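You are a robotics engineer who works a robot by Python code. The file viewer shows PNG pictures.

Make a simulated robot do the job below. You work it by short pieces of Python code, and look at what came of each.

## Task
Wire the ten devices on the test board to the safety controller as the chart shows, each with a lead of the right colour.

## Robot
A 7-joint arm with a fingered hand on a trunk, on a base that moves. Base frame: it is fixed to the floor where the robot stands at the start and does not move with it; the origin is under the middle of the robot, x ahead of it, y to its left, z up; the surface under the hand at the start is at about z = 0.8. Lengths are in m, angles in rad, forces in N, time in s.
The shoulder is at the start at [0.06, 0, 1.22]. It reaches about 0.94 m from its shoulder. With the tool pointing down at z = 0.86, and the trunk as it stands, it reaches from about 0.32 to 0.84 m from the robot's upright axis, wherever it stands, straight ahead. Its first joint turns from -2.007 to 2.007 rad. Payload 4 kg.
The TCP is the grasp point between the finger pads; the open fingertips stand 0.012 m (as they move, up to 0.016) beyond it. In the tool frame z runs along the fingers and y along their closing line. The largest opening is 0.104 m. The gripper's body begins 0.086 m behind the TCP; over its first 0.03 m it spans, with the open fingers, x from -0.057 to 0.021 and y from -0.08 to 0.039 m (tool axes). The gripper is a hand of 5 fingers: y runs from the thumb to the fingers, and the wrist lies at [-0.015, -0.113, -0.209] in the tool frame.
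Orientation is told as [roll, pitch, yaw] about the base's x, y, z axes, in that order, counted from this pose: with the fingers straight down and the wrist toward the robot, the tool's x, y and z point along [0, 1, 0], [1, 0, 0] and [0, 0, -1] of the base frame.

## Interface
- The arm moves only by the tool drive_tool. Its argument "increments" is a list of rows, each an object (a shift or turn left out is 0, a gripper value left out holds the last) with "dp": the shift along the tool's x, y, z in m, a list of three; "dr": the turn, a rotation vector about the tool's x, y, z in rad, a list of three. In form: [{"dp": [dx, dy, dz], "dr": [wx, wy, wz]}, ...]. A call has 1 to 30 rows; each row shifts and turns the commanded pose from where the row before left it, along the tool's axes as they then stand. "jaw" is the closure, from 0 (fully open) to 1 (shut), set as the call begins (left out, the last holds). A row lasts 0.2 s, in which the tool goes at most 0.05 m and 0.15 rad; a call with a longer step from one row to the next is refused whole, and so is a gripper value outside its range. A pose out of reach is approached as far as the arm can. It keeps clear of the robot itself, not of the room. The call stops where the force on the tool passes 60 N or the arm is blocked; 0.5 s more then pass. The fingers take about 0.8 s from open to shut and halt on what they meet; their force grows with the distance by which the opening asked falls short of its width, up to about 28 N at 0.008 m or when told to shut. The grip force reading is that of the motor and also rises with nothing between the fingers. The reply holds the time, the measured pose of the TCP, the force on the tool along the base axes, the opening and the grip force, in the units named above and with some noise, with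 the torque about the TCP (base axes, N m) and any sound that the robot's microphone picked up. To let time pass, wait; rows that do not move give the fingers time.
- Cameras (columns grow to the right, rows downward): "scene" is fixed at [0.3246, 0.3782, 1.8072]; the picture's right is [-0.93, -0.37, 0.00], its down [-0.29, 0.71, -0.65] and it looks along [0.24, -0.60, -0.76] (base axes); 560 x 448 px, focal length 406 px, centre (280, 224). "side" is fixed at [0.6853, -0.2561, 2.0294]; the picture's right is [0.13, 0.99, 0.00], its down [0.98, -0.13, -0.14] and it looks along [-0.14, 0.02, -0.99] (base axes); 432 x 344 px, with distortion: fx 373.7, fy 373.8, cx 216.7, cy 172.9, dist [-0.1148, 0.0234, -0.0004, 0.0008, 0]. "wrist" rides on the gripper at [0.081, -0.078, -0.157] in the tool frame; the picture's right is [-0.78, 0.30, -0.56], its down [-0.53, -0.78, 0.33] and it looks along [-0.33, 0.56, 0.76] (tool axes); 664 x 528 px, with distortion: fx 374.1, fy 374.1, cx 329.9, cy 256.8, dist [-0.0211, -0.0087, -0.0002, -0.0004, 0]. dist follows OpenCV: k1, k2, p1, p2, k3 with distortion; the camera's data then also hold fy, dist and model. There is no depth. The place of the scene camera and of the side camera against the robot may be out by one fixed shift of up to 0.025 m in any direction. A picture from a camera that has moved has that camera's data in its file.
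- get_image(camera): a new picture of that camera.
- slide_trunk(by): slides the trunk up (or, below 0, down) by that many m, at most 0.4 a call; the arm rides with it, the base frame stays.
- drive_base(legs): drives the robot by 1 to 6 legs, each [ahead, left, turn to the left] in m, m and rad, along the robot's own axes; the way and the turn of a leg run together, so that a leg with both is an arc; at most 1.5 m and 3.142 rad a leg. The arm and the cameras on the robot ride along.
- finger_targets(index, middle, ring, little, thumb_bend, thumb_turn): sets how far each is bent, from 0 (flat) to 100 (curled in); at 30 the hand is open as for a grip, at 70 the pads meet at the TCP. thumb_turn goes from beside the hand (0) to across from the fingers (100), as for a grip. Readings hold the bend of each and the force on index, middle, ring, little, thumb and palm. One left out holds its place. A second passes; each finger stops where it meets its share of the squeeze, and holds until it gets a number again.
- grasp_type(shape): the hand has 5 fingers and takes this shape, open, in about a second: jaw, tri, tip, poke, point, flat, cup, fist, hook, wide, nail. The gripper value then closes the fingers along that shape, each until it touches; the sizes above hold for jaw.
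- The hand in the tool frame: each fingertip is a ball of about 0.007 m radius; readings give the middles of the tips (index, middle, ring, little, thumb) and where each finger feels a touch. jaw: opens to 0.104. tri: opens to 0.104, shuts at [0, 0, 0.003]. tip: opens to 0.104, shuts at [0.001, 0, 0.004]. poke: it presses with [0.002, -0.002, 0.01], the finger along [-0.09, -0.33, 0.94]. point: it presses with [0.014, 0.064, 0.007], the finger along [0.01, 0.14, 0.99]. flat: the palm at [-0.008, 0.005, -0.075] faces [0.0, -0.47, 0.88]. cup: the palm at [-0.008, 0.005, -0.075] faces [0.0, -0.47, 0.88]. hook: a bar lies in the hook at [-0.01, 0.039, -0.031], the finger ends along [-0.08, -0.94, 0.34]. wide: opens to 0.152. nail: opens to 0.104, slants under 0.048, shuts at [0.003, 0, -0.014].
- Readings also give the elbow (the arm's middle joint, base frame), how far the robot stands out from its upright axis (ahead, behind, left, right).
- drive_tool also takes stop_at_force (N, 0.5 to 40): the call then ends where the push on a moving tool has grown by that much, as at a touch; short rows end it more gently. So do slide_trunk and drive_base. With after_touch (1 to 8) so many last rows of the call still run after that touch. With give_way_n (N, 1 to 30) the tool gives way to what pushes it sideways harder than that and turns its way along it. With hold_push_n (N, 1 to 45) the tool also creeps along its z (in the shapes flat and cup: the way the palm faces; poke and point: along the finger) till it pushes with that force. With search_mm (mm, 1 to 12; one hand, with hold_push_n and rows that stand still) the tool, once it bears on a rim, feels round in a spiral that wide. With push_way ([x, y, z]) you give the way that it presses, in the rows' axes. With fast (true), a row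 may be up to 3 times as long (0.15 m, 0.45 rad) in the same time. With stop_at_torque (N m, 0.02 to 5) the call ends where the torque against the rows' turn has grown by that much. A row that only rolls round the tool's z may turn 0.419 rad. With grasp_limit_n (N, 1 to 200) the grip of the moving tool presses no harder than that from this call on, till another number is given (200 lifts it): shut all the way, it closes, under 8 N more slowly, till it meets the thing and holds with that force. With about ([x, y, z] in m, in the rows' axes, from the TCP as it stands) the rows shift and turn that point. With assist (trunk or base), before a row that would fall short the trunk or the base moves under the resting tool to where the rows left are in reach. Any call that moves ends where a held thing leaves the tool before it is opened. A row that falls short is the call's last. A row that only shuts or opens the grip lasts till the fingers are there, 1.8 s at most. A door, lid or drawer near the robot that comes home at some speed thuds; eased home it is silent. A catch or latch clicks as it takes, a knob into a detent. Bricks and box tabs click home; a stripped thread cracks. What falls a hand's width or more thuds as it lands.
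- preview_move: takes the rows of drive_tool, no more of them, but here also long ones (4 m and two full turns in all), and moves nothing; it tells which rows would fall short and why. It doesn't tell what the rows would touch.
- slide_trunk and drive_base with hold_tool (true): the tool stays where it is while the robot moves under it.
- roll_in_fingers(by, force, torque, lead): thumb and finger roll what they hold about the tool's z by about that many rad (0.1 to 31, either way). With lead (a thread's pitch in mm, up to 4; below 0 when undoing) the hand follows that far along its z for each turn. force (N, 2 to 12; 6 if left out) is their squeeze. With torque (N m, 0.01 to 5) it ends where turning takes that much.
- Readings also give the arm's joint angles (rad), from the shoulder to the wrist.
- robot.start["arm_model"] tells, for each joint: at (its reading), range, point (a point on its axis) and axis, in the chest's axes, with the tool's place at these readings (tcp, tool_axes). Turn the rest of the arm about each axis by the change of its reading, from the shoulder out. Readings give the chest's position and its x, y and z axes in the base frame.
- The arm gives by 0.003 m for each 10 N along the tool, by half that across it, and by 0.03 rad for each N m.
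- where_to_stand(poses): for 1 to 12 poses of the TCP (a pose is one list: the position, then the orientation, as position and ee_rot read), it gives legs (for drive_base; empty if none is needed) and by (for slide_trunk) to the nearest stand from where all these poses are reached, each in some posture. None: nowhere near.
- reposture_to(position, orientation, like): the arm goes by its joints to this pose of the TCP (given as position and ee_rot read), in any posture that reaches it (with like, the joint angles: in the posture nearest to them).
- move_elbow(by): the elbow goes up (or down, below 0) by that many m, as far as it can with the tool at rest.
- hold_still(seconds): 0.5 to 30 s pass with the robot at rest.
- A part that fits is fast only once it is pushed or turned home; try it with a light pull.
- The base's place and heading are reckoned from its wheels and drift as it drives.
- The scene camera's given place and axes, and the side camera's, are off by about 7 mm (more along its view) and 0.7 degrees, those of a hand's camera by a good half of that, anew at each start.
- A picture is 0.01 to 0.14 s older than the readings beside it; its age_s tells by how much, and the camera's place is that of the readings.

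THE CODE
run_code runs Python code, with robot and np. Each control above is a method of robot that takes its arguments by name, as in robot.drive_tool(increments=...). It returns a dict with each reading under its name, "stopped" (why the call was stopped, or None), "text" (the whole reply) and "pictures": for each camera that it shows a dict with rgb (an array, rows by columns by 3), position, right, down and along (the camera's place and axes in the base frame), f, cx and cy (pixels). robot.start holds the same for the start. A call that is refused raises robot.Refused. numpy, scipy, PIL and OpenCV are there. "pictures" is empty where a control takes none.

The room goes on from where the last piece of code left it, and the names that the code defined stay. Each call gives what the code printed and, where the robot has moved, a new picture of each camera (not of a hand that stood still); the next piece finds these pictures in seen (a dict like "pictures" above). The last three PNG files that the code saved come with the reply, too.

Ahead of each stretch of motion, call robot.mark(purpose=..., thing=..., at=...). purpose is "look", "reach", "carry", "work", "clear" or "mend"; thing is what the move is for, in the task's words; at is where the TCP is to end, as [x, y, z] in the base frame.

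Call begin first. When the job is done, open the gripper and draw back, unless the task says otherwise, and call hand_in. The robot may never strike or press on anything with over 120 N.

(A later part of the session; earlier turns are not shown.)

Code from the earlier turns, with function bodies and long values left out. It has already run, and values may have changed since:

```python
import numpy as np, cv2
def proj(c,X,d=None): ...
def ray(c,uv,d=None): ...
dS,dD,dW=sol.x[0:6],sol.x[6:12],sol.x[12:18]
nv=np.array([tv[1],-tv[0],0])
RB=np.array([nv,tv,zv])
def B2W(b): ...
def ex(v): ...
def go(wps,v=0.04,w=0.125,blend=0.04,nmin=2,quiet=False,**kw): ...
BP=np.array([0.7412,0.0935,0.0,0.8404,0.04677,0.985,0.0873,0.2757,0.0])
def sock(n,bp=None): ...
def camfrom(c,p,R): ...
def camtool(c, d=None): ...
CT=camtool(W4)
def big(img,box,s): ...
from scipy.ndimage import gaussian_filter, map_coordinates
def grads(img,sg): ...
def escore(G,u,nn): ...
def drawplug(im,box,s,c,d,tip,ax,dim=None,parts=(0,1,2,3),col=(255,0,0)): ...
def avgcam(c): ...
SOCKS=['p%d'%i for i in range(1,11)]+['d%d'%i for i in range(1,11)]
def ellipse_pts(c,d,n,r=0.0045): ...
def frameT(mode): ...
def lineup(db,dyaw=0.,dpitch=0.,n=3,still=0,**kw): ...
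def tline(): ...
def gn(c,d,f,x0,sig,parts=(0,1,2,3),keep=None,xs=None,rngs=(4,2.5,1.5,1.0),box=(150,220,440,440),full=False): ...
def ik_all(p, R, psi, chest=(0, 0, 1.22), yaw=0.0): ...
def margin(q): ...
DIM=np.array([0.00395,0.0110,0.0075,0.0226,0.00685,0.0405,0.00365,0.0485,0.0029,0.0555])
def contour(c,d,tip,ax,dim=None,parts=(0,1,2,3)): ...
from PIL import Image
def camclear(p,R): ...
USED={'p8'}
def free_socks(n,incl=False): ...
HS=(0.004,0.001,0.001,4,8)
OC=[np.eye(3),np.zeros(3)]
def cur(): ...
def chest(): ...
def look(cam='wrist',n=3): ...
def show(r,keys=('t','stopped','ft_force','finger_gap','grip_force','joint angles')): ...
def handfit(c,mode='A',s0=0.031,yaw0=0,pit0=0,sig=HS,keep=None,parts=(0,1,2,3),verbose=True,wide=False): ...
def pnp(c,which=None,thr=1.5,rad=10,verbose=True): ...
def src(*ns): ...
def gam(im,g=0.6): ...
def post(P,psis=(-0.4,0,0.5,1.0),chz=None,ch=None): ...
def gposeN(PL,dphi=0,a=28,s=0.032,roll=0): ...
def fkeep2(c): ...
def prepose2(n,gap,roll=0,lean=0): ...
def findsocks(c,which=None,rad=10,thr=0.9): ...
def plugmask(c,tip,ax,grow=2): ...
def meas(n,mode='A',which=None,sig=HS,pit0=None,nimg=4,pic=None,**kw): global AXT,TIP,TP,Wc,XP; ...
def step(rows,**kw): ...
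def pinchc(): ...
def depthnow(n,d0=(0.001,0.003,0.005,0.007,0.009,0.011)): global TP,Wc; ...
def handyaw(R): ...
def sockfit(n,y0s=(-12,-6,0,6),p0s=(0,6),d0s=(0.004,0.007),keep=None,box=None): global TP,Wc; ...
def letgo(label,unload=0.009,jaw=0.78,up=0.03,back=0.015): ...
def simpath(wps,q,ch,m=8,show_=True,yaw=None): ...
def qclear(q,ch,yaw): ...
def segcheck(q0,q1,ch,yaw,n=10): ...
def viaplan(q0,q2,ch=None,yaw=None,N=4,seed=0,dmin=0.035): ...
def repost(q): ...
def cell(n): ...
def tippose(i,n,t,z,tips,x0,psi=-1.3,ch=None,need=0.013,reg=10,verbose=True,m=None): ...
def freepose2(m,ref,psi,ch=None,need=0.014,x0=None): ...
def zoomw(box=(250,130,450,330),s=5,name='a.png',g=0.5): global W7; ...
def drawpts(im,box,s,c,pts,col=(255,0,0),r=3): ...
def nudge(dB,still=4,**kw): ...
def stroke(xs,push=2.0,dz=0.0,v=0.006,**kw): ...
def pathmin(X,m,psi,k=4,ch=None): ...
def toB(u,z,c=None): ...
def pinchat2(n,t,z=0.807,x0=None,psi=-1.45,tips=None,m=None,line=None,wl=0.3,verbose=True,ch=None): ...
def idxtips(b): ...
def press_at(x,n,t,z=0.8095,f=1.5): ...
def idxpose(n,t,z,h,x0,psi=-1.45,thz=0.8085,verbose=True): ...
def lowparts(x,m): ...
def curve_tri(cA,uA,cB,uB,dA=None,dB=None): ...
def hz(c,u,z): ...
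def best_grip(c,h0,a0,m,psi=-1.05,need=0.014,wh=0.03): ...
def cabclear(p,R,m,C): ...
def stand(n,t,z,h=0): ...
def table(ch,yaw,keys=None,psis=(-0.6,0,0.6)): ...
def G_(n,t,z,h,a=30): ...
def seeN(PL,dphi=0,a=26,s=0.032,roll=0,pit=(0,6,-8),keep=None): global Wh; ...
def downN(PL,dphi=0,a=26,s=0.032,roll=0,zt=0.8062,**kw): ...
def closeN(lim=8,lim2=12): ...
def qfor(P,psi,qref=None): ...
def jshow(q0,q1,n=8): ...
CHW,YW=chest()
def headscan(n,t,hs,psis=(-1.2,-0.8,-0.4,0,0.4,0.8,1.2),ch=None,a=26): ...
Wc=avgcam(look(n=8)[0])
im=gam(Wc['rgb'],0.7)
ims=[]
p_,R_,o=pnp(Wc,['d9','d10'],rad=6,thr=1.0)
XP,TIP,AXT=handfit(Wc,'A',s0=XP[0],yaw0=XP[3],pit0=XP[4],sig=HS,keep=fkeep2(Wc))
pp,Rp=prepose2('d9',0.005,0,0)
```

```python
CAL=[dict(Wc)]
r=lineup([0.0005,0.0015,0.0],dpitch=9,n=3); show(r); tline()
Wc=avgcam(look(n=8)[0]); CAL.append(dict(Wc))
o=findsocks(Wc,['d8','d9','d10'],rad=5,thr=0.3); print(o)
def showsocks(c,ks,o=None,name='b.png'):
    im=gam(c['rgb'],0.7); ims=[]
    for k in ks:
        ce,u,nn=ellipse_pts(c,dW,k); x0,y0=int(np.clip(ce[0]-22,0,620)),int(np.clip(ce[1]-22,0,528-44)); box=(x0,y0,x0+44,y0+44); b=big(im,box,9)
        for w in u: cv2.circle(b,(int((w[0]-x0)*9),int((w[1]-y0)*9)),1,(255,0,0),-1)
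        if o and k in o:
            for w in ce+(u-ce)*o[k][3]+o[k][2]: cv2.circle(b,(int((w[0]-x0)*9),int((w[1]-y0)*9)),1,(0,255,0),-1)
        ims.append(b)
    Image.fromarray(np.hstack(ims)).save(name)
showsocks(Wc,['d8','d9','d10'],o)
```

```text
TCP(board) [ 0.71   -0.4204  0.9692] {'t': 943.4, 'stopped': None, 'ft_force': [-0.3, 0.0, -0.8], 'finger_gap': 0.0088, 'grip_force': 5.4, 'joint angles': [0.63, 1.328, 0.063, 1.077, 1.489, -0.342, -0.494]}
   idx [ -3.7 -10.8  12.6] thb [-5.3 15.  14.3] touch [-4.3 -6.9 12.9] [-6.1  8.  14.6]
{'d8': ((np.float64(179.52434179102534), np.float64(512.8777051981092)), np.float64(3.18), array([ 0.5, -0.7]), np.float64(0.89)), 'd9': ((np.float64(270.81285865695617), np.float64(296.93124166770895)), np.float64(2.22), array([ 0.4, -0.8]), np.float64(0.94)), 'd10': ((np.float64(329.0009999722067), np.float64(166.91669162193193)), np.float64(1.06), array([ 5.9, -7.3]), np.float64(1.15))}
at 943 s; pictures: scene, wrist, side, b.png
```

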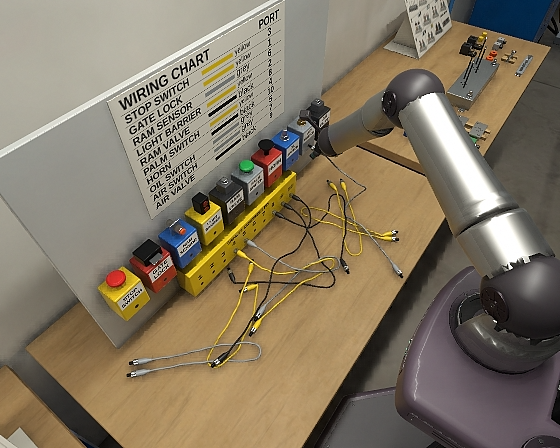

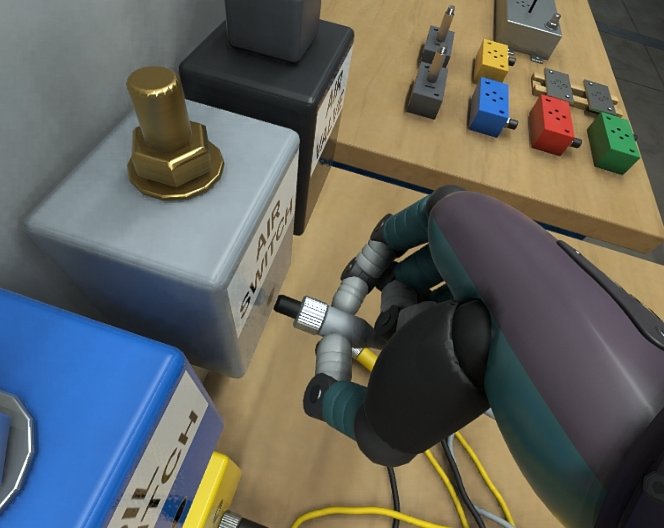

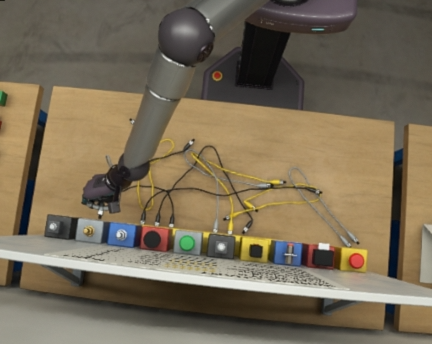

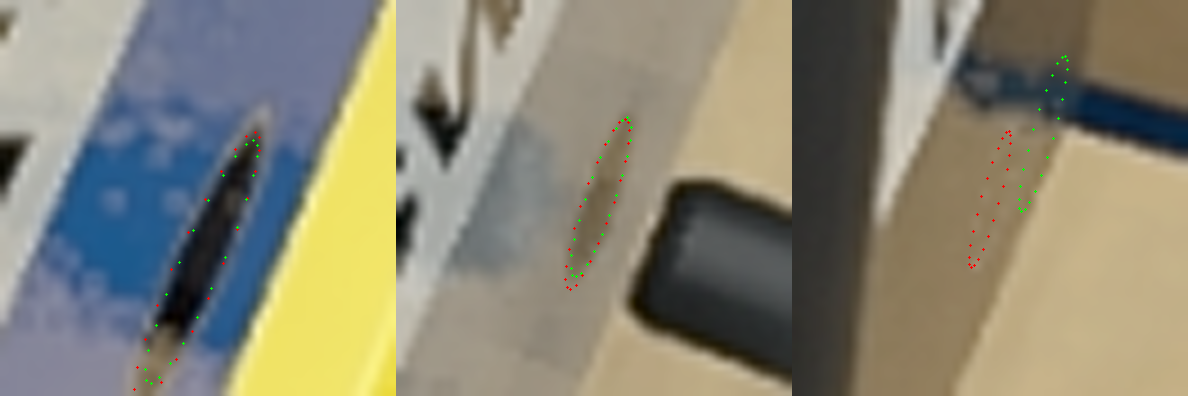

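```python
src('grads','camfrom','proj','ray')
from scipy.optimize import least_squares
BX=dict(W=0.070,ZT=1.050,ZB=0.968,r=0.004,dt=0.0,nf=0.0,nb=0.06)
def boxlim(i,B):
    s=RB@sock('d%d'%i); return np.array([s[0]+B['nf'],s[1]+B['dt']-B['W']/2,B['ZB']]),np.array([s[0]+B['nb'],s[1]+B['dt']+B['W']/2,B['ZT']])
def silpts(cb,i,B,spec=None,ns=14):
    lo,hi=boxlim(i,B); r=B['r']; out=[]
    specs=spec or [(k,sa,sb) for k in range(3) for sa in (-1,1) for sb in (-1,1)]
    for k,sa,sb in specs:
        a,b=[j for j in range(3) if j!=k]; c0=np.zeros(3); c0[a]=(hi[a]-r) if sa>0 else (lo[a]+r); c0[b]=(hi[b]-r) if sb>0 else (lo[b]+r)
        v=np.array([(cb[a]-c0[a])*sa,(cb[b]-c0[b])*sb]); th=np.arctan2(v[1],v[0]); al=np.arccos(r/np.linalg.norm(v))
        cand=[(th+al+np.pi)%(2*np.pi)-np.pi,(th-al+np.pi)%(2*np.pi)-np.pi]; w=min(cand,key=lambda w:abs(w-np.pi/4))
        if spec is None and not(0.0<w<np.pi/2): continue
        X=np.tile(c0,(ns,1)); X[:,a]+=r*np.cos(w)*sa; X[:,b]+=r*np.sin(w)*sb; X[:,k]=np.linspace(lo[k]+0.008,hi[k]-0.008,ns); out.append(((k,sa,sb),X))
    return out
def rayhit(o,X,lo,hi):
    d=X-o; 
    with np.errstate(divide='ignore',invalid='ignore'):
        t0=(lo-o)/d; t1=(hi-o)/d
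    tn=np.minimum(t0,t1).max(1); tf=np.maximum(t0,t1).min(1); return (tn<tf)&(tn<0.985)&(tf>0)
def handpoly(c):
    return np.array([[268,290],[335,270],[365,225],[430,178],[500,195],[664,310],[664,528],[510,528],[470,440],[400,475],[295,425],[300,345]])
def boxedges(c,p,R,B,devs=range(1,11),rng=3.0,thr=6):
    cc=camfrom(c,p,R); cb=RB@cc['position']; img=cv2.GaussianBlur(c['rgb'].astype(np.float32),(0,0),0.7); obs=[]
    hp=handpoly(c).astype(np.float32)
    for i in devs:
        if np.linalg.norm(RB@sock('d%d'%i)-cb)>0.36: continue
        for sp,X in silpts(cb,i,B):
            if sp[0]!=0 and sp[1]>0: continue      # edges against the board: skip the back ones
            Xw=X@RB; ok=((Xw-cc['position'])@cc['along']>0.5*np.linalg.norm(Xw-cc['position'],axis=1))
            for j in range(1,11):
                lo,hi=boxlim(j,B); s=RB@sock('d%d'%j)
                if j!=i: ok&=~rayhit(cb,X,lo-0.001,hi+0.001)
                ok&=~rayhit(cb,X,np.array([0.72 if j==2 else 0.748,s[1]-0.025,B['ZT']+0.002]),np.array([0.795,s[1]+0.025,B['ZT']+0.045]))
            if not ok.any(): continue
            e=np.zeros(3); e[sp[0]]=1e-4; u=proj(cc,Xw,dW); t=proj(cc,(X+e)@RB,dW)-u; t/=np.linalg.norm(t,axis=1)[:,None]; nn=np.c_[t[:,1],-t[:,0]]
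            ss=np.arange(-rng-1,rng+1.01,0.25)
            for m in np.where(ok)[0]:
                if not(6<u[m,0]<658 and 6<u[m,1]<522) or cv2.pointPolygonTest(hp,(float(u[m,0]),float(u[m,1])),True)>-4: continue
                P_=u[m]+ss[:,None,None]*nn[m]+np.array([-1.5,0,1.5])[None,:,None]*t[m]-0.5
                v=np.stack([map_coordinates(img[...,ch],[P_[...,1],P_[...,0]],order=1,mode='nearest').mean(1) for ch in range(3)],1)
                g=np.linalg.norm(v[4:]-v[:-4],axis=1)/np.sqrt(3); s2=ss[2:-2]; j=int(np.argmax(g[1:-1]))+1
                if g[j]<thr or j in (1,len(g)-2): continue
                den=g[j-1]-2*g[j]+g[j+1]; off=s2[j]+(0.25*0.5*(g[j-1]-g[j+1])/den if den<0 else 0)
                obs.append((i,sp,m,u[m]+off*nn[m],nn[m],g[j]))
    return obs
def boxres(c,p,R,B,obs):
    cc=camfrom(c,p,R); cb=RB@cc['position']; cache={}; X=[]
    for i,sp,m,u,nn,g in obs:
        if (i,sp) not in cache: cache[(i,sp)]=silpts(cb,i,B,[sp])[0][1]
        X.append(cache[(i,sp)][m])
    U=proj(cc,np.array(X)@RB,dW); return ((U-np.array([o[3] for o in obs]))*np.array([o[4] for o in obs])).sum(1)
def drawbox(c,p,R,B,obs,s=2):
    im=big(gam(c['rgb'],0.8),(0,0,420,528),s); res=boxres(c,p,R,B,obs)
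    for o,e in zip(obs,res):
        cv2.circle(im,(int(o[3][0]*s),int(o[3][1]*s)),2,(0,255,0) if abs(e)<0.5 else (255,0,0),-1); w=o[3]+e*o[4]; cv2.circle(im,(int(w[0]*s),int(w[1]*s)),1,(255,0,255),-1)
    return im
ims=[]
for c in CAL:
    obs=boxedges(c,c['ap'],c['aR'],BX,rng=8); ims.append(drawbox(c,c['ap'],c['aR'],BX,obs))
Image.fromarray(np.hstack(ims)).save('a.png')
```

```text
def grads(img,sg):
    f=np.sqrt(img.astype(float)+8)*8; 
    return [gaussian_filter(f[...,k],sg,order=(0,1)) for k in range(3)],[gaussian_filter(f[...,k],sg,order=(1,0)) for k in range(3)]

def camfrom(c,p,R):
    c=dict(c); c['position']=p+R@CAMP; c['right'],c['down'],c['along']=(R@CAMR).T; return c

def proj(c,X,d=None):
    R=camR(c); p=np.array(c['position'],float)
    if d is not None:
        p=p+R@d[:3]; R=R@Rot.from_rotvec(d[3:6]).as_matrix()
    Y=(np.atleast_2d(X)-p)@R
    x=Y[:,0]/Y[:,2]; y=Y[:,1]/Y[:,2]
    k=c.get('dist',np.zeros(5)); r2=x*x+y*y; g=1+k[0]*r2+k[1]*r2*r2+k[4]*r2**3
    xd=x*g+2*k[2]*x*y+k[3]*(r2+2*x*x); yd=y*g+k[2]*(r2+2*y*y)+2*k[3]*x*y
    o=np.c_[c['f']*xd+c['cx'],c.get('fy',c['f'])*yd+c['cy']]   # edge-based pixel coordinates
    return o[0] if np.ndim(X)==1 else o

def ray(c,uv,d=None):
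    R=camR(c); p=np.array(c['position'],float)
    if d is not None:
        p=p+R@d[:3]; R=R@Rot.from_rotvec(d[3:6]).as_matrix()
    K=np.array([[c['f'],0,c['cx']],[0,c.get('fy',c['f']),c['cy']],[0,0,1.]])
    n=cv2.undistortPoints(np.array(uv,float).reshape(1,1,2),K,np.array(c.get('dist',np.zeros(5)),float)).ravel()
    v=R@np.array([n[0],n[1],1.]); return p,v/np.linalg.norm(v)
at 943 s; pictures: a.png
```

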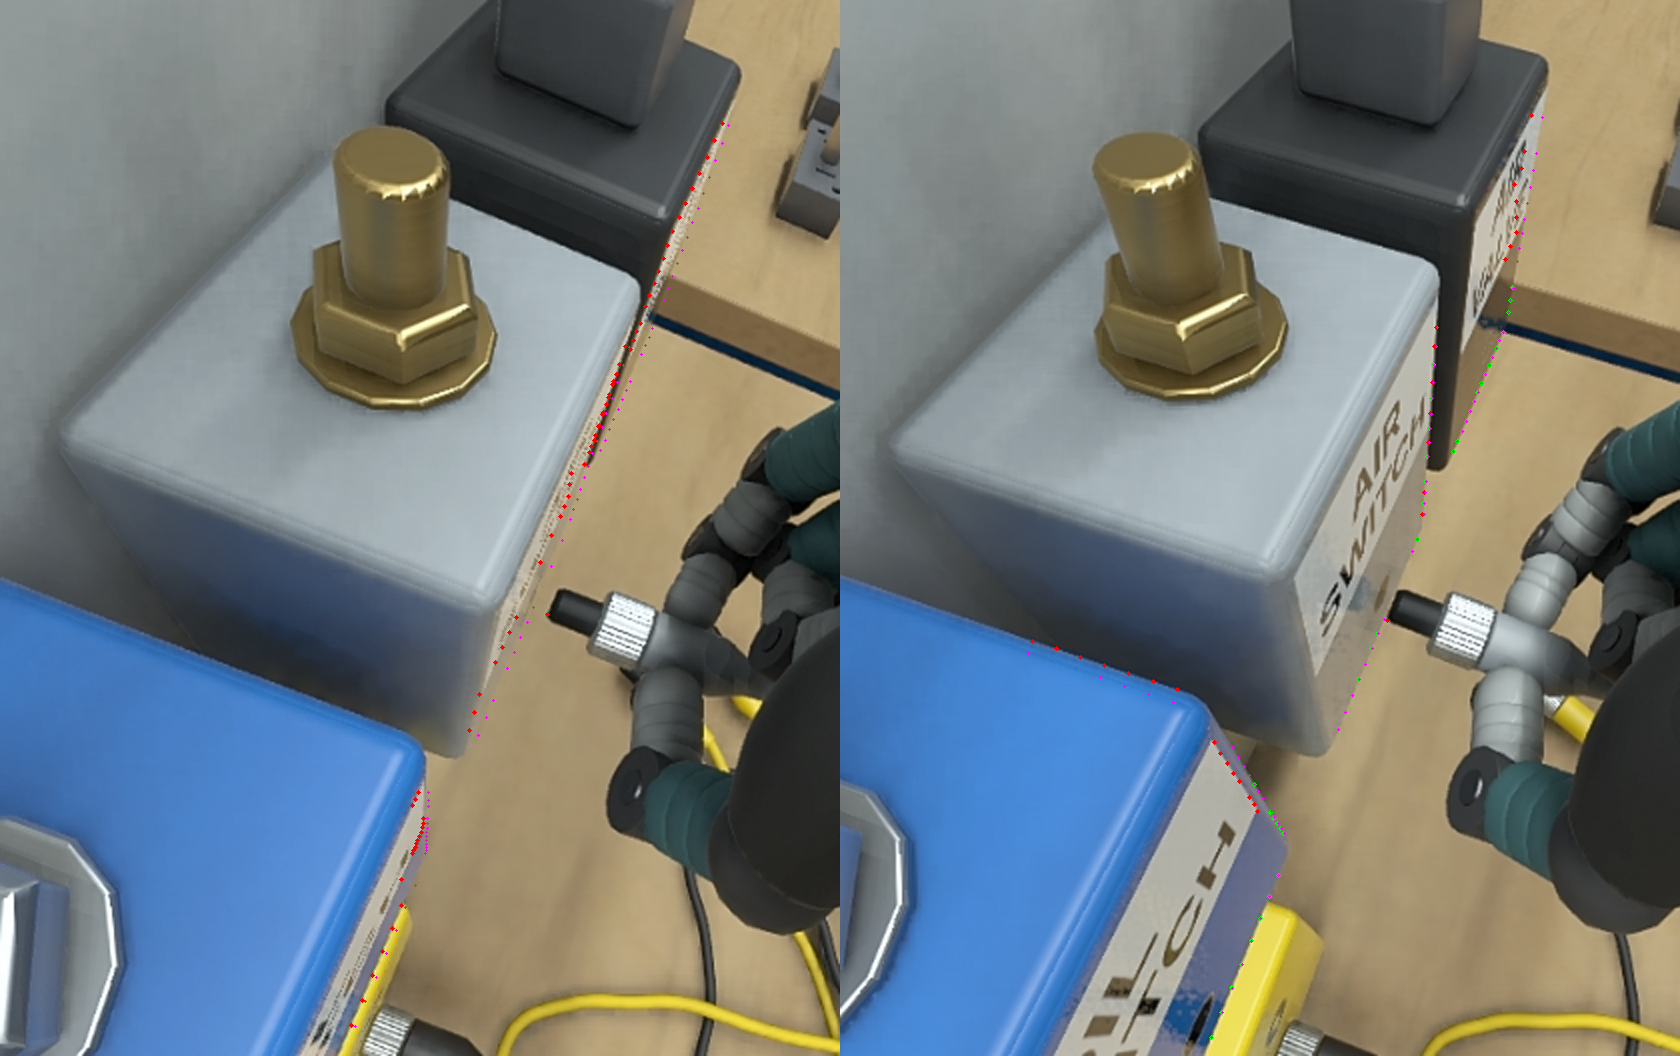

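```python
c=CAL[1]; p1,R1,o=pnp(c,['d8','d9'],rad=3,thr=1.0); cc=camfrom(c,p1,R1); cb=RB@cc['position']; print(cb)
# top right edges by hand: solve for z with t = hole - W/2
for k,uv in (('d8',(172.5,346)),('d8',(0,288.5)),('d9',(290,128)),('d9',(190,99.5)),('d10',(322.5,20))):
    o_,d=ray(cc,uv,dW); o_=RB@o_; d=RB@d; t=(RB@sock(k))[1]-0.035; print(k,(o_+d*(t-o_[1])/d[1]).round(4))
for k,uv in (('d9',(25,222)),('d9',(215,289)),('d10',(180,66)),('d10',(312,103))):
    o_,d=ray(cc,uv,dW); o_=RB@o_; d=RB@d; t=(RB@sock(k))[1]+0.035; print(k,'left',(o_+d*(t-o_[1])/d[1]).round(4))
```

```text
pnp ['d8', 'd9'] shift mm [ 0.1  0.3 -0.3] mrad [ 0.   0.1 -0.2] max res 0.1
[ 0.7079 -0.3407  1.1456]
d8 [ 0.7453 -0.3681  1.0518]
d8 [ 0.7939 -0.3681  1.0505]
d9 [ 0.7453 -0.454   1.0545]
d9 [ 0.7846 -0.454   1.0545]
d10 [ 0.7583 -0.54    1.0548]
d9 left [ 0.7941 -0.384   1.059 ]
d9 left [ 0.7412 -0.384   1.0556]
d10 left [ 0.7969 -0.47    1.0561]
d10 left [ 0.742 -0.47   1.056]
at 943 s; pictures: none, as the robot has not moved
```

```python
BX=dict(W=0.072,ZT=1.056,ZB=0.968,r=0.004,dt=0.0,nf=0.0,nb=0.06)
def boxedges(c,p,R,B,devs=range(1,11),rng=3.0,thr=5):
    cc=camfrom(c,p,R); cb=RB@cc['position']; img=cv2.GaussianBlur(np.sqrt(c['rgb'].astype(np.float32)+8)*16,(0,0),0.6); obs=[]
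    hp=handpoly(c).astype(np.float32); Y0=[boxlim(j,B) for j in range(1,11)]
    for i in devs:
        if np.linalg.norm(RB@sock('d%d'%i)-cb)>0.36: continue
        for sp,X in silpts(cb,i,B):
            if sp[0]!=0 and sp[1]>0 and sp[0]!=1: continue
            Xw=X@RB; ok=((Xw-cc['position'])@cc['along']>0.5*np.linalg.norm(Xw-cc['position'],axis=1))
            for j in range(1,11):
                lo,hi=Y0[j-1]; s=RB@sock('d%d'%j)
                if j!=i: ok&=~rayhit(cb,X,lo-0.0005,hi+0.0005)
                hw=0.024 if j==2 else 0.015
                ok&=~rayhit(cb,X,np.array([0.72 if j==2 else 0.754,s[1]-hw,B['ZT']+0.002]),np.array([0.786,s[1]+hw,B['ZT']+0.04]))
            if not ok.any(): continue
            e=np.zeros(3); e[sp[0]]=1e-4; u=proj(cc,Xw,dW); t=proj(cc,(X+e)@RB,dW)-u; t/=np.linalg.norm(t,axis=1)[:,None]; nn=np.c_[t[:,1],-t[:,0]]
            ss=np.arange(-rng-1,rng+1.01,0.25)
            for m in np.where(ok)[0]:
                if not(6<u[m,0]<658 and 6<u[m,1]<522) or cv2.pointPolygonTest(hp,(float(u[m,0]),float(u[m,1])),True)>-3: continue
                P_=u[m]+ss[:,None,None]*nn[m]+np.array([-1.5,0,1.5])[None,:,None]*t[m]-0.5
                v=np.stack([map_coordinates(img[...,ch],[P_[...,1],P_[...,0]],order=1,mode='nearest').mean(1) for ch in range(3)],1)
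                g=np.linalg.norm(v[4:]-v[:-4],axis=1)/np.sqrt(3); s2=ss[2:-2]
                pk=[j for j in range(2,len(g)-2) if g[j]>=g[j-1] and g[j]>g[j+1] and g[j]>thr]
                if not pk: continue
                j=max(pk,key=lambda j:np.sqrt(g[j])*np.exp(-0.5*(s2[j]/(0.8*rng))**2))
                den=g[j-1]-2*g[j]+g[j+1]; off=s2[j]+(0.25*0.5*(g[j-1]-g[j+1])/den if den<0 else 0)
                obs.append((i,sp,m,u[m]+off*nn[m],nn[m],g[j]))
    return obs
keys=['W','ZT','ZB','r','dt','nf','nb']; sg=np.array([0.002,0.003,0.002,0.002,0.0005,0.0004,0.001]); b0=np.array([BX[k] for k in keys])
x=np.zeros(7+12); x[7:10]=-0.002*nv
HO=[{},findsocks(CAL[1],['d8','d9'],rad=3,thr=1.0)]
def unpack(x): return dict(zip(keys,b0+x[:7])),[(c['ap']+x[7+6*i:10+6*i],ex(x[10+6*i:13+6*i])@c['aR']) for i,c in enumerate(CAL)]
for rng in (6,4,2.5,1.5,1.2):
    B,PS=unpack(x); OB=[boxedges(c,*P_,B,rng=rng) for c,P_ in zip(CAL,PS)]
    def res(x):
        B,PS=unpack(x); out=[x[:7]/sg]
        for i,c in enumerate(CAL):
            out+=[boxres(c,*PS[i],B,OB[i])/0.5,x[7+6*i:10+6*i]/0.0012,x[10+6*i:13+6*i]/0.004]
            for k,v in HO[i].items(): out.append((proj(camfrom(c,*PS[i]),sock(k),dW)-v[0])/0.3)
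        return np.concatenate(out)
    x=least_squares(res,x,x_scale=0.001,loss='cauchy',f_scale=1.5).x
    B,PS=unpack(x); print(rng,{k:round(v*1e3,2) for k,v in B.items()},[(RB@x[7+6*i:10+6*i]*1e3).round(1) for i in (0,1)],[(RB@x[10+6*i:13+6*i]*1e3).round(1) for i in (0,1)],[len(o) for o in OB])
Image.fromarray(np.hstack([drawbox(c,*P_,B,o) for c,P_,o in zip(CAL,PS,OB)])).save('a.png')
```

```text
6 {'W': np.float64(69.34), 'ZT': np.float64(1056.31), 'ZB': np.float64(967.29), 'r': np.float64(3.3), 'dt': np.float64(0.19), 'nf': np.float64(0.36), 'nb': np.float64(59.41)} [array([-2.4,  1.7,  1.6]), array([ 0.1,  0.2, -0.4])] [array([-2.4, 30.5, -8.3]), array([-1.2, -0.4, -0.3])] [98, 104]
4 {'W': np.float64(69.37), 'ZT': np.float64(1056.25), 'ZB': np.float64(967.0), 'r': np.float64(3.3), 'dt': np.float64(0.17), 'nf': np.float64(0.39), 'nb': np.float64(59.61)} [array([-2.7,  1.5,  1.5]), array([ 0.1,  0.2, -0.3])] [array([-3.2, 32.3, -7.2]), array([-0.8,  0.4, -0.2])] [95, 102]
2.5 {'W': np.float64(69.28), 'ZT': np.float64(1056.2), 'ZB': np.float64(966.93), 'r': np.float64(3.01), 'dt': np.float64(0.2), 'nf': np.float64(0.47), 'nb': np.float64(59.49)} [array([-2.7,  1.7,  1.6]), array([ 0.1,  0.2, -0.3])] [array([-1.3, 29.4, -6. ]), array([-1.1,  0.4,  0.1])] [95, 103]
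1.5 {'W': np.float64(69.12), 'ZT': np.float64(1056.17), 'ZB': np.float64(966.95), 'r': np.float64(2.82), 'dt': np.float64(0.19), 'nf': np.float64(0.51), 'nb': np.float64(59.43)} [array([-2.7,  1.8,  1.7]), array([ 0.1,  0.2, -0.3])] [array([-0.2, 27.5, -4.5]), array([-1.4,  0. ,  0.4])] [85, 102]
1.2 {'W': np.float64(69.1), 'ZT': np.float64(1056.15), 'ZB': np.float64(966.87), 'r': np.float64(2.75), 'dt': np.float64(0.2), 'nf': np.float64(0.54), 'nb': np.float64(59.4)} [array([-2.7,  1.8,  1.6]), array([ 0.1,  0.2, -0.3])] [array([ 0. , 25.7, -4.1]), array([-1.4,  0.2,  0.5])] [77, 101]
at 943 s; pictures: a.png
```

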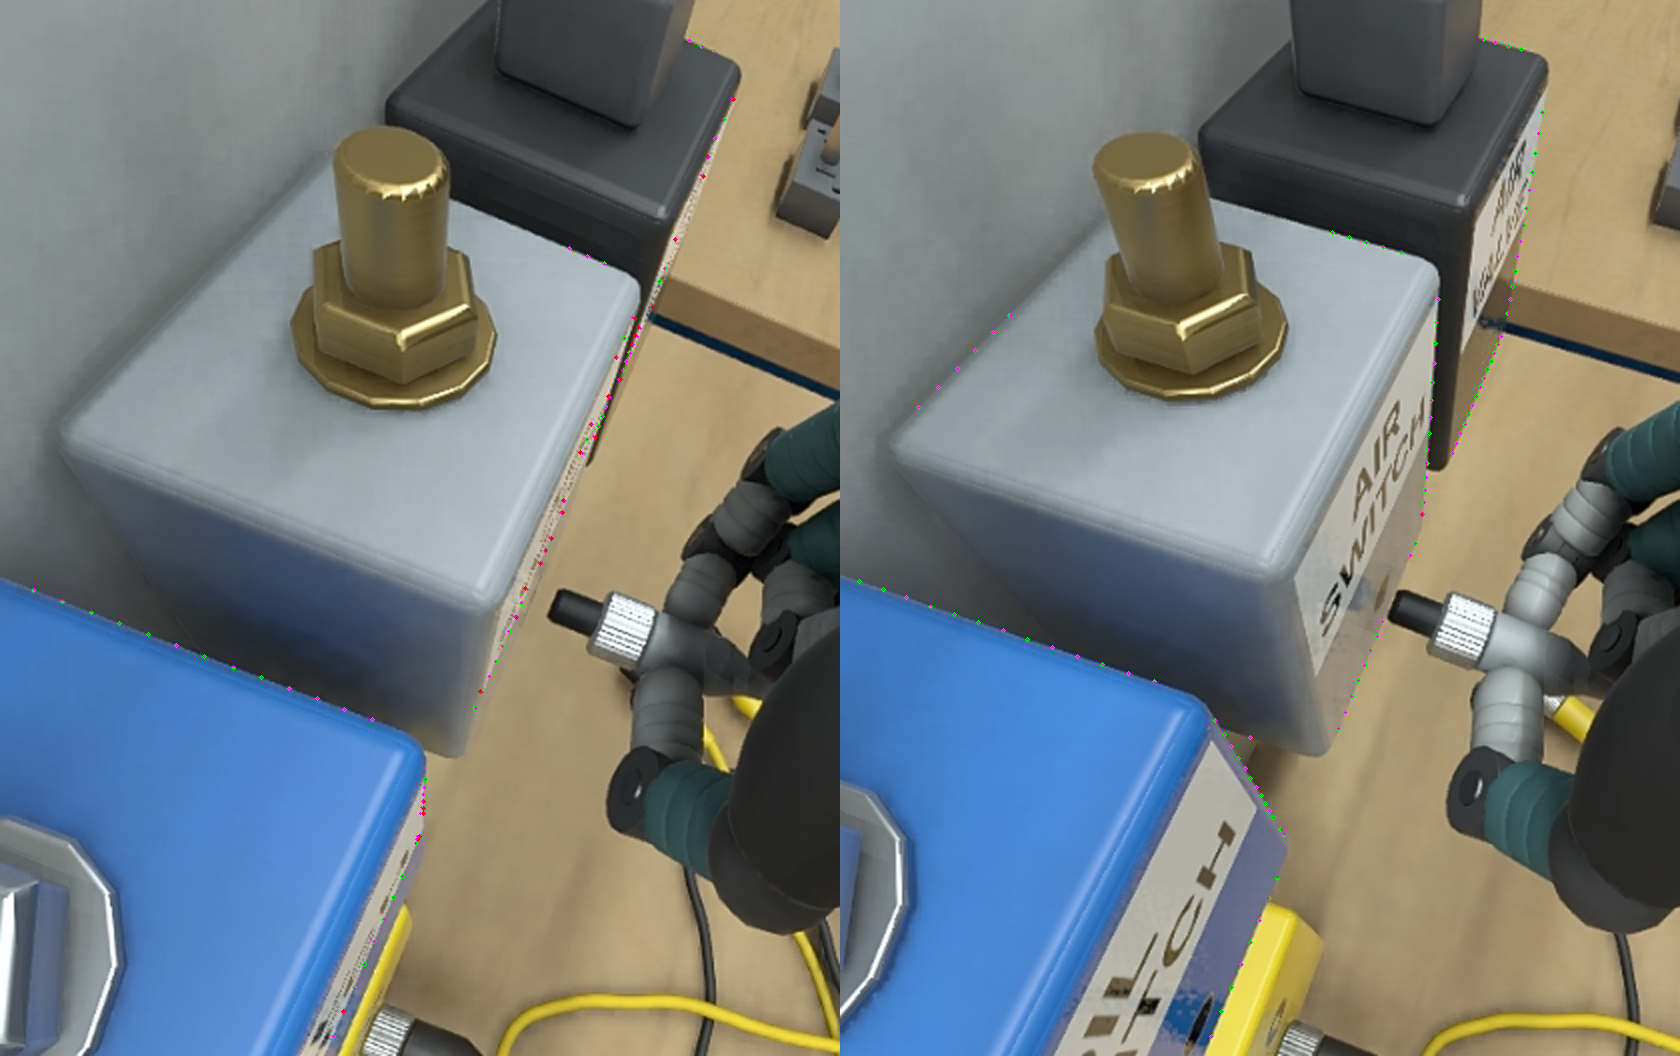

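```python
c=CAL[1]; x=np.zeros(13); b0=np.array([0.0695,1.056,0.967,0.003,0,0.0003,0.06]); sg=np.array([0.0007,0.001,0.001,0.0007,0.0003,0.0003,0.001])
for rng in (2,1.5,1.2):
    up=lambda x:(dict(zip(keys,b0+x[:7])),c['ap']+x[7:10],ex(x[10:13])@c['aR']); B,p,R=up(x); ob=boxedges(c,p,R,B,rng=rng)
    def res(x):
        B,p,R=up(x); return np.concatenate([x[:7]/sg,boxres(c,p,R,B,ob)/0.5,x[7:10]/0.0012,x[10:]/0.004]+[(proj(camfrom(c,p,R),sock(k),dW)-v[0])/0.2 for k,v in HO[1].items()])
    x=least_squares(res,x,x_scale=0.001,loss='cauchy',f_scale=1.5).x
BX=up(x)[0]; print({k:round(float(v)*1e3,2) for k,v in BX.items()},(RB@x[7:10]*1e3).round(2),(RB@x[10:]*1e3).round(1))
DARK={'d5','d10'}
def boxpnp(c,n=None,rngs=(4,2.5,1.5,1.2),verbose=True,holes=True,draw=None):
    x=np.zeros(6); pose=lambda x:(c['ap']+x[:3],ex(x[3:])@c['aR']); ho={}
    for it,rng in enumerate(rngs):
        ob=boxedges(c,*pose(x),BX,rng=rng)
        if holes and it==len(rngs)-2:
            cc=camfrom(c,*pose(x)); ho={k:v for k,v in findsocks(cc,[k for k in SOCKS if k not in USED and k not in DARK and k[0]=='d' and (k!=n or c.get('mask') is not None)],rad=1,thr=1.5).items() if np.abs(v[2]).max()<1.6}
        def res(x):
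            p,R=pose(x); return np.concatenate([boxres(c,p,R,BX,ob)/0.55]+[(proj(camfrom(c,p,R),sock(k),dW)-v[0])/0.25 for k,v in ho.items()])
        rob=lambda r:np.sign(r)*1.5*np.sqrt(np.log1p((r/1.5)**2))
        s=least_squares(lambda x:np.r_[rob(res(x)),x[:3]/0.0015,x[3:]/0.004],x,x_scale=0.001); x=s.x
    e=boxres(c,*pose(x),BX,ob); Cv=np.linalg.inv(s.jac.T@s.jac)
    if verbose: print('boxpnp n=%d inl %.0f%%'%(len(ob),100*np.mean(np.abs(e)<0.5)),'holes',{k:v[2].tolist() for k,v in ho.items()},'shift',(RB@x[:3]*1e3).round(1),'mrad',(RB@x[3:]*1e3).round(1),'sd',(np.sqrt(np.diag(RB@Cv[:3,:3]@RB.T))*1e3).round(2))
    if draw: Image.fromarray(drawbox(c,*pose(x),BX,ob)).save(draw)
    return pose(x)
def measd(n,nimg=5,pic=None,draw=None,**kw):
    global Wc,TIP,AXT,XP,TP
    Wc=pic or avgcam(look(n=nimg)[0])
    XP,TIP,AXT=handfit(Wc,'A',s0=XP[0],yaw0=XP[3],pit0=XP[4],sig=HS,keep=fkeep2(Wc),**kw)
    Wc['mask']=plugmask(Wc,TIP,AXT); p,R=TP=boxpnp(Wc,n,draw=draw)
    d=RB@(sock(n)-(p+R@TIP)); a=np.degrees(RB@R@AXT)[1:]
    print('socket - tip',(d*1e3).round(1),'yaw/pitch',a.round(1),'hand yaw %.1f lean %.1f'%(handyaw(R),np.degrees(np.arcsin(R[2,0]))))
    box=(220,260,380,370); im=big(Wc['rgb'],box,5); drawplug(im,box,5,CT,dW,TIP,AXT)
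    for u in ellipse_pts(camfrom(Wc,p,R),dW,n)[1]: cv2.circle(im,(int((u[0]-box[0])*5),int((u[1]-box[1])*5)),1,(0,255,0),-1)
    Image.fromarray(im).save('a.png'); return d,a
boxpnp(CAL[1],holes=False); boxpnp(CAL[0],holes=False,rngs=(3,2,1.2))
d_,a_=measd('d9',nimg=6)
```

```text
{'W': 69.36, 'ZT': 1056.26, 'ZB': 966.86, 'r': 3.23, 'dt': 0.18, 'nf': 0.43, 'nb': 59.6} [ 0.09  0.24 -0.29] [-0.8  1.   0.1]
boxpnp n=101 inl 98% holes {} shift [ 0.1  0.2 -0.3] mrad [-0.7  0.9  0.2] sd [0.05 0.09 0.09]
boxpnp n=61 inl 87% holes {} shift [-0.4  0.2 -0.6] mrad [-3.2  0.4  0. ] sd [0.06 0.23 0.2 ]
hand: s,L,U,yaw,pitch [30.3  0.9 13.7  3.9 11.2] spread [0.1 0.1 0.3 0.4 1.2] 4 prior LU [ 0.6 14.1] yaw 3.8 delta 0.8 cost 38
boxpnp n=102 inl 98% holes {'d8': [0.0, 0.1], 'd9': [-0.0, 0.0]} shift [ 0.1  0.2 -0.3] mrad [-0.8  1.   0.1] sd [0.04 0.05 0.08]
socket - tip [ 3.  -1.3  1. ] yaw/pitch [2.6 6.6] hand yaw -1.2 lean 28.5
at 943 s; pictures: a.png
```

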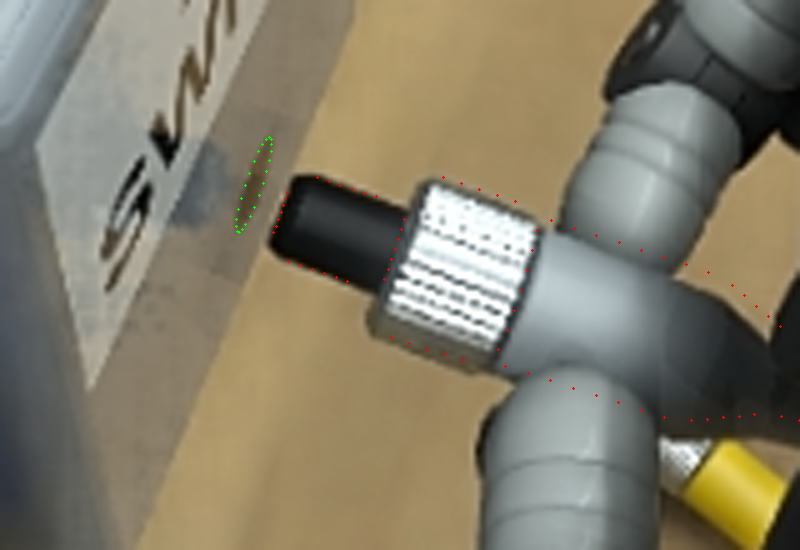

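```python
def handfitN(c,prev=None,parts=(0,1,2,3),sig=(0.004,0.0010,0.0008,4,10),keep=None,verbose=True,pits=None,L0=0.0008):
    Mm=np.array(frameT('A')); ft=np.array(c['tips'])@Mm.T; m=(ft[0]+ft[4])/2
    def f(x):
        ax=np.array([1,np.tan(np.radians(x[3])),np.tan(np.radians(x[4]))]); ax/=np.linalg.norm(ax)
        return Mm.T@(np.array([m[0],x[1],x[2]])+x[0]*ax),Mm.T@ax,DIM
    prev=np.array([0.031,m[1],m[2],0,8]) if prev is None else np.array(prev)
    x0=np.array([prev[0],m[1]+L0,m[2]+0.0005,0,prev[4]]); kp=keep or fkeep2(c); ct=camtool(c); G=grads(c['rgb'],1.2); cand=[]
    for s in prev[0]+np.arange(-0.004,0.0041,0.001):
        for ya in (-8,-4,0,4,8):
            for pi in (pits if pits is not None else prev[4]+np.arange(-12,13,3)):
                for dL in (-0.0012,0,0.0012):
                    x=np.array([s,x0[1]+dL,x0[2],ya,pi]); u,nn,l=contour(ct,dW,*f(x),parts); cand.append(((escore(G,u,nn)*kp(u)).mean(),tuple(x)))
    cand.sort(reverse=True); out=[]
    for xs in [prev]+[np.array(k[1]) for k in cand[:9]]:
        x,sd,cost,st=gn(ct,dW,f,x0,sig,keep=kp,xs=np.array(xs),full=True,rngs=(2.5,1.5,1.0),parts=parts); out.append((cost+1.5*(60-sum(v[1] for v in st.values())),x,sd,st))
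    cost,x,sd,st=min(out,key=lambda o:o[0]); good=[o[1] for o in out if o[0]<cost+3]; x=np.mean(good,0)
    if verbose: print('hand: s,L,U,yaw,pitch',(x*[1e3,1e3,1e3,1,1]).round(1),'sd',(sd*[1e3,1e3,1e3,1,1]).round(1),'spread',(np.std(good,0)*[1e3,1e3,1e3,1,1]).round(1),len(good),'finger mid',(m*1e3).round(1),'cost %.0f'%cost)
    return x,f(x)[0],f(x)[1]
def measd(n,nimg=5,pic=None,draw=None,**kw):
    global Wc,TIP,AXT,XP,TP
    Wc=pic or avgcam(look(n=nimg)[0])
    XP,TIP,AXT=handfitN(Wc,XP,**kw)
    Wc['mask']=plugmask(Wc,TIP,AXT)
    if n[0]=='d': p,R=TP=boxpnp(Wc,n,draw=draw,rngs=(3,2,1.5,1.2))
    else:
        p,R,o=pnp(Wc,free_socks(n,True),rad=6,thr=1.0); TP=(p,R)
    d=RB@(sock(n)-(p+R@TIP)); a=np.degrees(RB@R@AXT)[1:]
    print('socket - tip',(d*1e3).round(1),'yaw/pitch',a.round(1),'hand yaw %.1f lean %.1f'%(handyaw(R),np.degrees(np.arcsin(R[2,0]))),'cam %.3f'%camclear(p,R))
    box=(220,260,380,370); im=big(Wc['rgb'],box,5); drawplug(im,box,5,CT,dW,TIP,AXT)
    for u in ellipse_pts(camfrom(Wc,p,R),dW,n)[1]: cv2.circle(im,(int((u[0]-box[0])*5),int((u[1]-box[1])*5)),1,(0,255,0),-1)
    Image.fromarray(im).save('a.png'); return d,a
import time; t0=time.time()
for c in CAL: x,tp,ax=handfitN(c,[0.0301,0.0027,0.0143,1.2,13.8]); print((tp*1e3).round(1))
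XP=x; d_,a_=measd('d9',nimg=8); print((TIP*1e3).round(1),time.time()-t0)
```

```text
hand: s,L,U,yaw,pitch [30.2  2.6 14.2  1.2 13.4] sd [0.1 0.2 0.4 0.3 0.6] spread [0.  0.  0.1 0.  0.1] 5 finger mid [-4.5  2.1 13.5] cost 28
[32.4 -3.2 -4.3]
hand: s,L,U,yaw,pitch [30.   2.7 14.3  0.7 11.9] sd [0.1 0.2 0.4 0.3 0.7] spread [0.  0.1 0.3 0.7 1.6] 4 finger mid [-4.5  2.1 13.5] cost 28
[32.  -3.1 -3.6]
hand: s,L,U,yaw,pitch [30.   2.7 14.2  0.7 11.7] sd [0.1 0.2 0.4 0.1 0. ] spread [0.  0.1 0.3 0.8 1.8] 3 finger mid [-4.5  2.1 13.5] cost 28
boxpnp n=101 inl 98% holes {'d8': [-0.4, 0.8], 'd9': [-0.1, 0.0]} shift [ 0.1  0.1 -0.3] mrad [-1.6  1.3  0.1] sd [0.05 0.07 0.08]
socket - tip [ 3.2 -1.4  0.3] yaw/pitch [-0.5  7.2] hand yaw -1.2 lean 28.5 cam 0.016
[31.9 -3.  -3.5] 16.75907278060913
at 943 s; pictures: a.png
```

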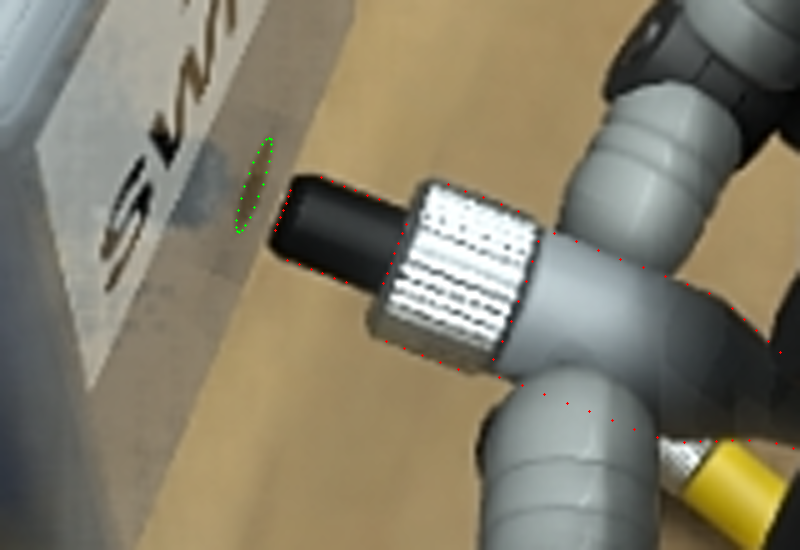

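```python
robot.mark(purpose='work',thing='grey lead into the AIR SWITCH',at=[float(x) for x in cur()[0]+B2W(d_+[0.011,0,0.003])])
r=step([[0.0008,-0.0014,0.0],[0.0012,0,0.0],[0.002,0,0.0002],[0.0018,0,0.0002]])
if not r['stopped']: d_,a_=measd('d9',parts=(1,2,3))
```

```text
adv [ 4.3 -2.1 -1.1] F [-1.2  0.1  0.3] grip 5.2 None HEARD None
   idx [ -3.7 -10.8  12.6] thb [-5.3 15.  14.3] touch [-5.1 -5.9 13.4] [-5.6  9.3 14.3]
hand: s,L,U,yaw,pitch [29.9  2.6 14.   0.6  9.7] sd [0.2 0.3 0.7 0.7 1.6] spread [0.  0.  0.1 0.  0.2] 10 finger mid [-4.5  2.1 13.5] cost 56
boxpnp n=72 inl 96% holes {} shift [ 0.2 -0.5  0.7] mrad [2.4 5.4 2.4] sd [0.06 0.13 0.1 ]
socket - tip [-1.9  2.2  2.4] yaw/pitch [-0.6  4.8] hand yaw -1.2 lean 28.1 cam 0.010
at 945 s; pictures: scene, wrist, side, a.png
```

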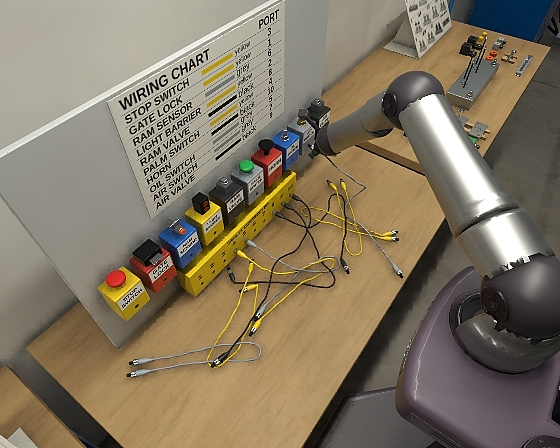

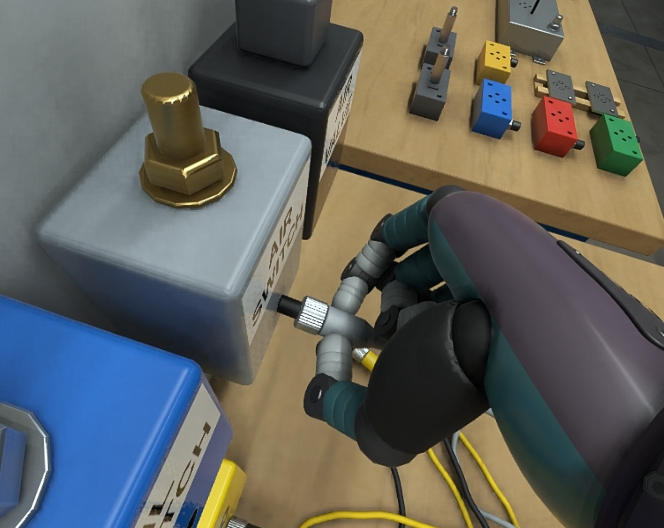

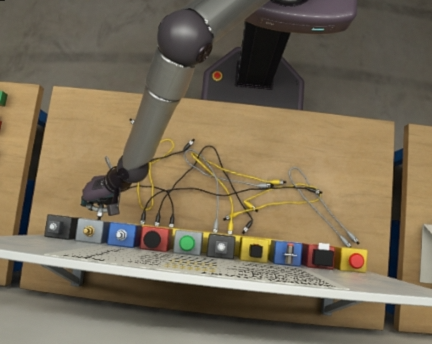

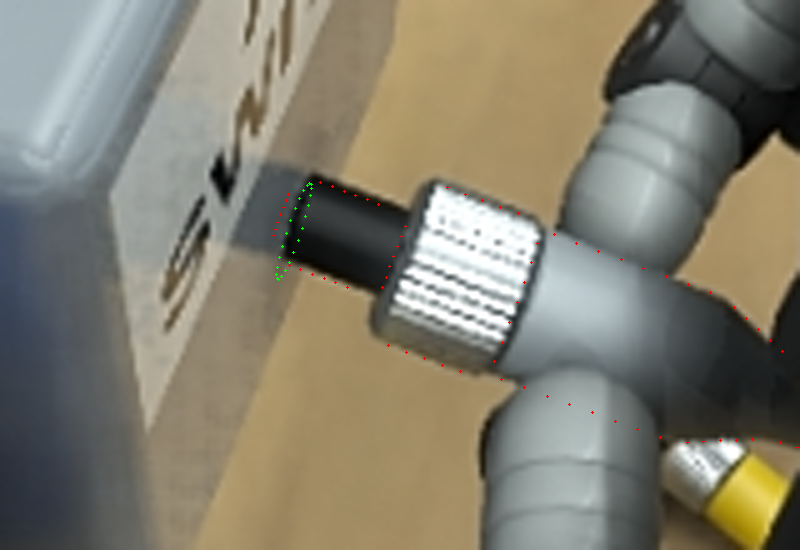

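```python
p,R=TP; print('with earlier tip',(RB@(sock('d9')-(p+R@np.array([0.0319,-0.003,-0.0035])))*1e3).round(1))
XP=np.array([0.030,0.0027,0.0142,0.7,11.7]); d_,a_=measd('d9',nimg=8,draw='b.png'); print((TIP*1e3).round(1))
Image.fromarray(gam(big(Wc['rgb'],(255,280,335,340),12),0.7)).save('c.png')
```

```text
with earlier tip [-1.9  2.1  1.1]
hand: s,L,U,yaw,pitch [29.2  2.1 13.1  3.3 17.4] sd [0.1 0.2 0.5 0.3 0.7] spread [0. 0. 0. 0. 0.] 6 finger mid [-4.5  2.1 13.5] cost 38
boxpnp n=72 inl 94% holes {} shift [ 0.2 -0.5  0.7] mrad [2.7 5.2 2.5] sd [0.06 0.13 0.1 ]
socket - tip [-0.5  1.4 -0.5] yaw/pitch [ 2.  12.4] hand yaw -1.2 lean 28.1 cam 0.010
[31.4 -3.7 -5.6]
at 945 s; pictures: b.png, a.png, c.png
```

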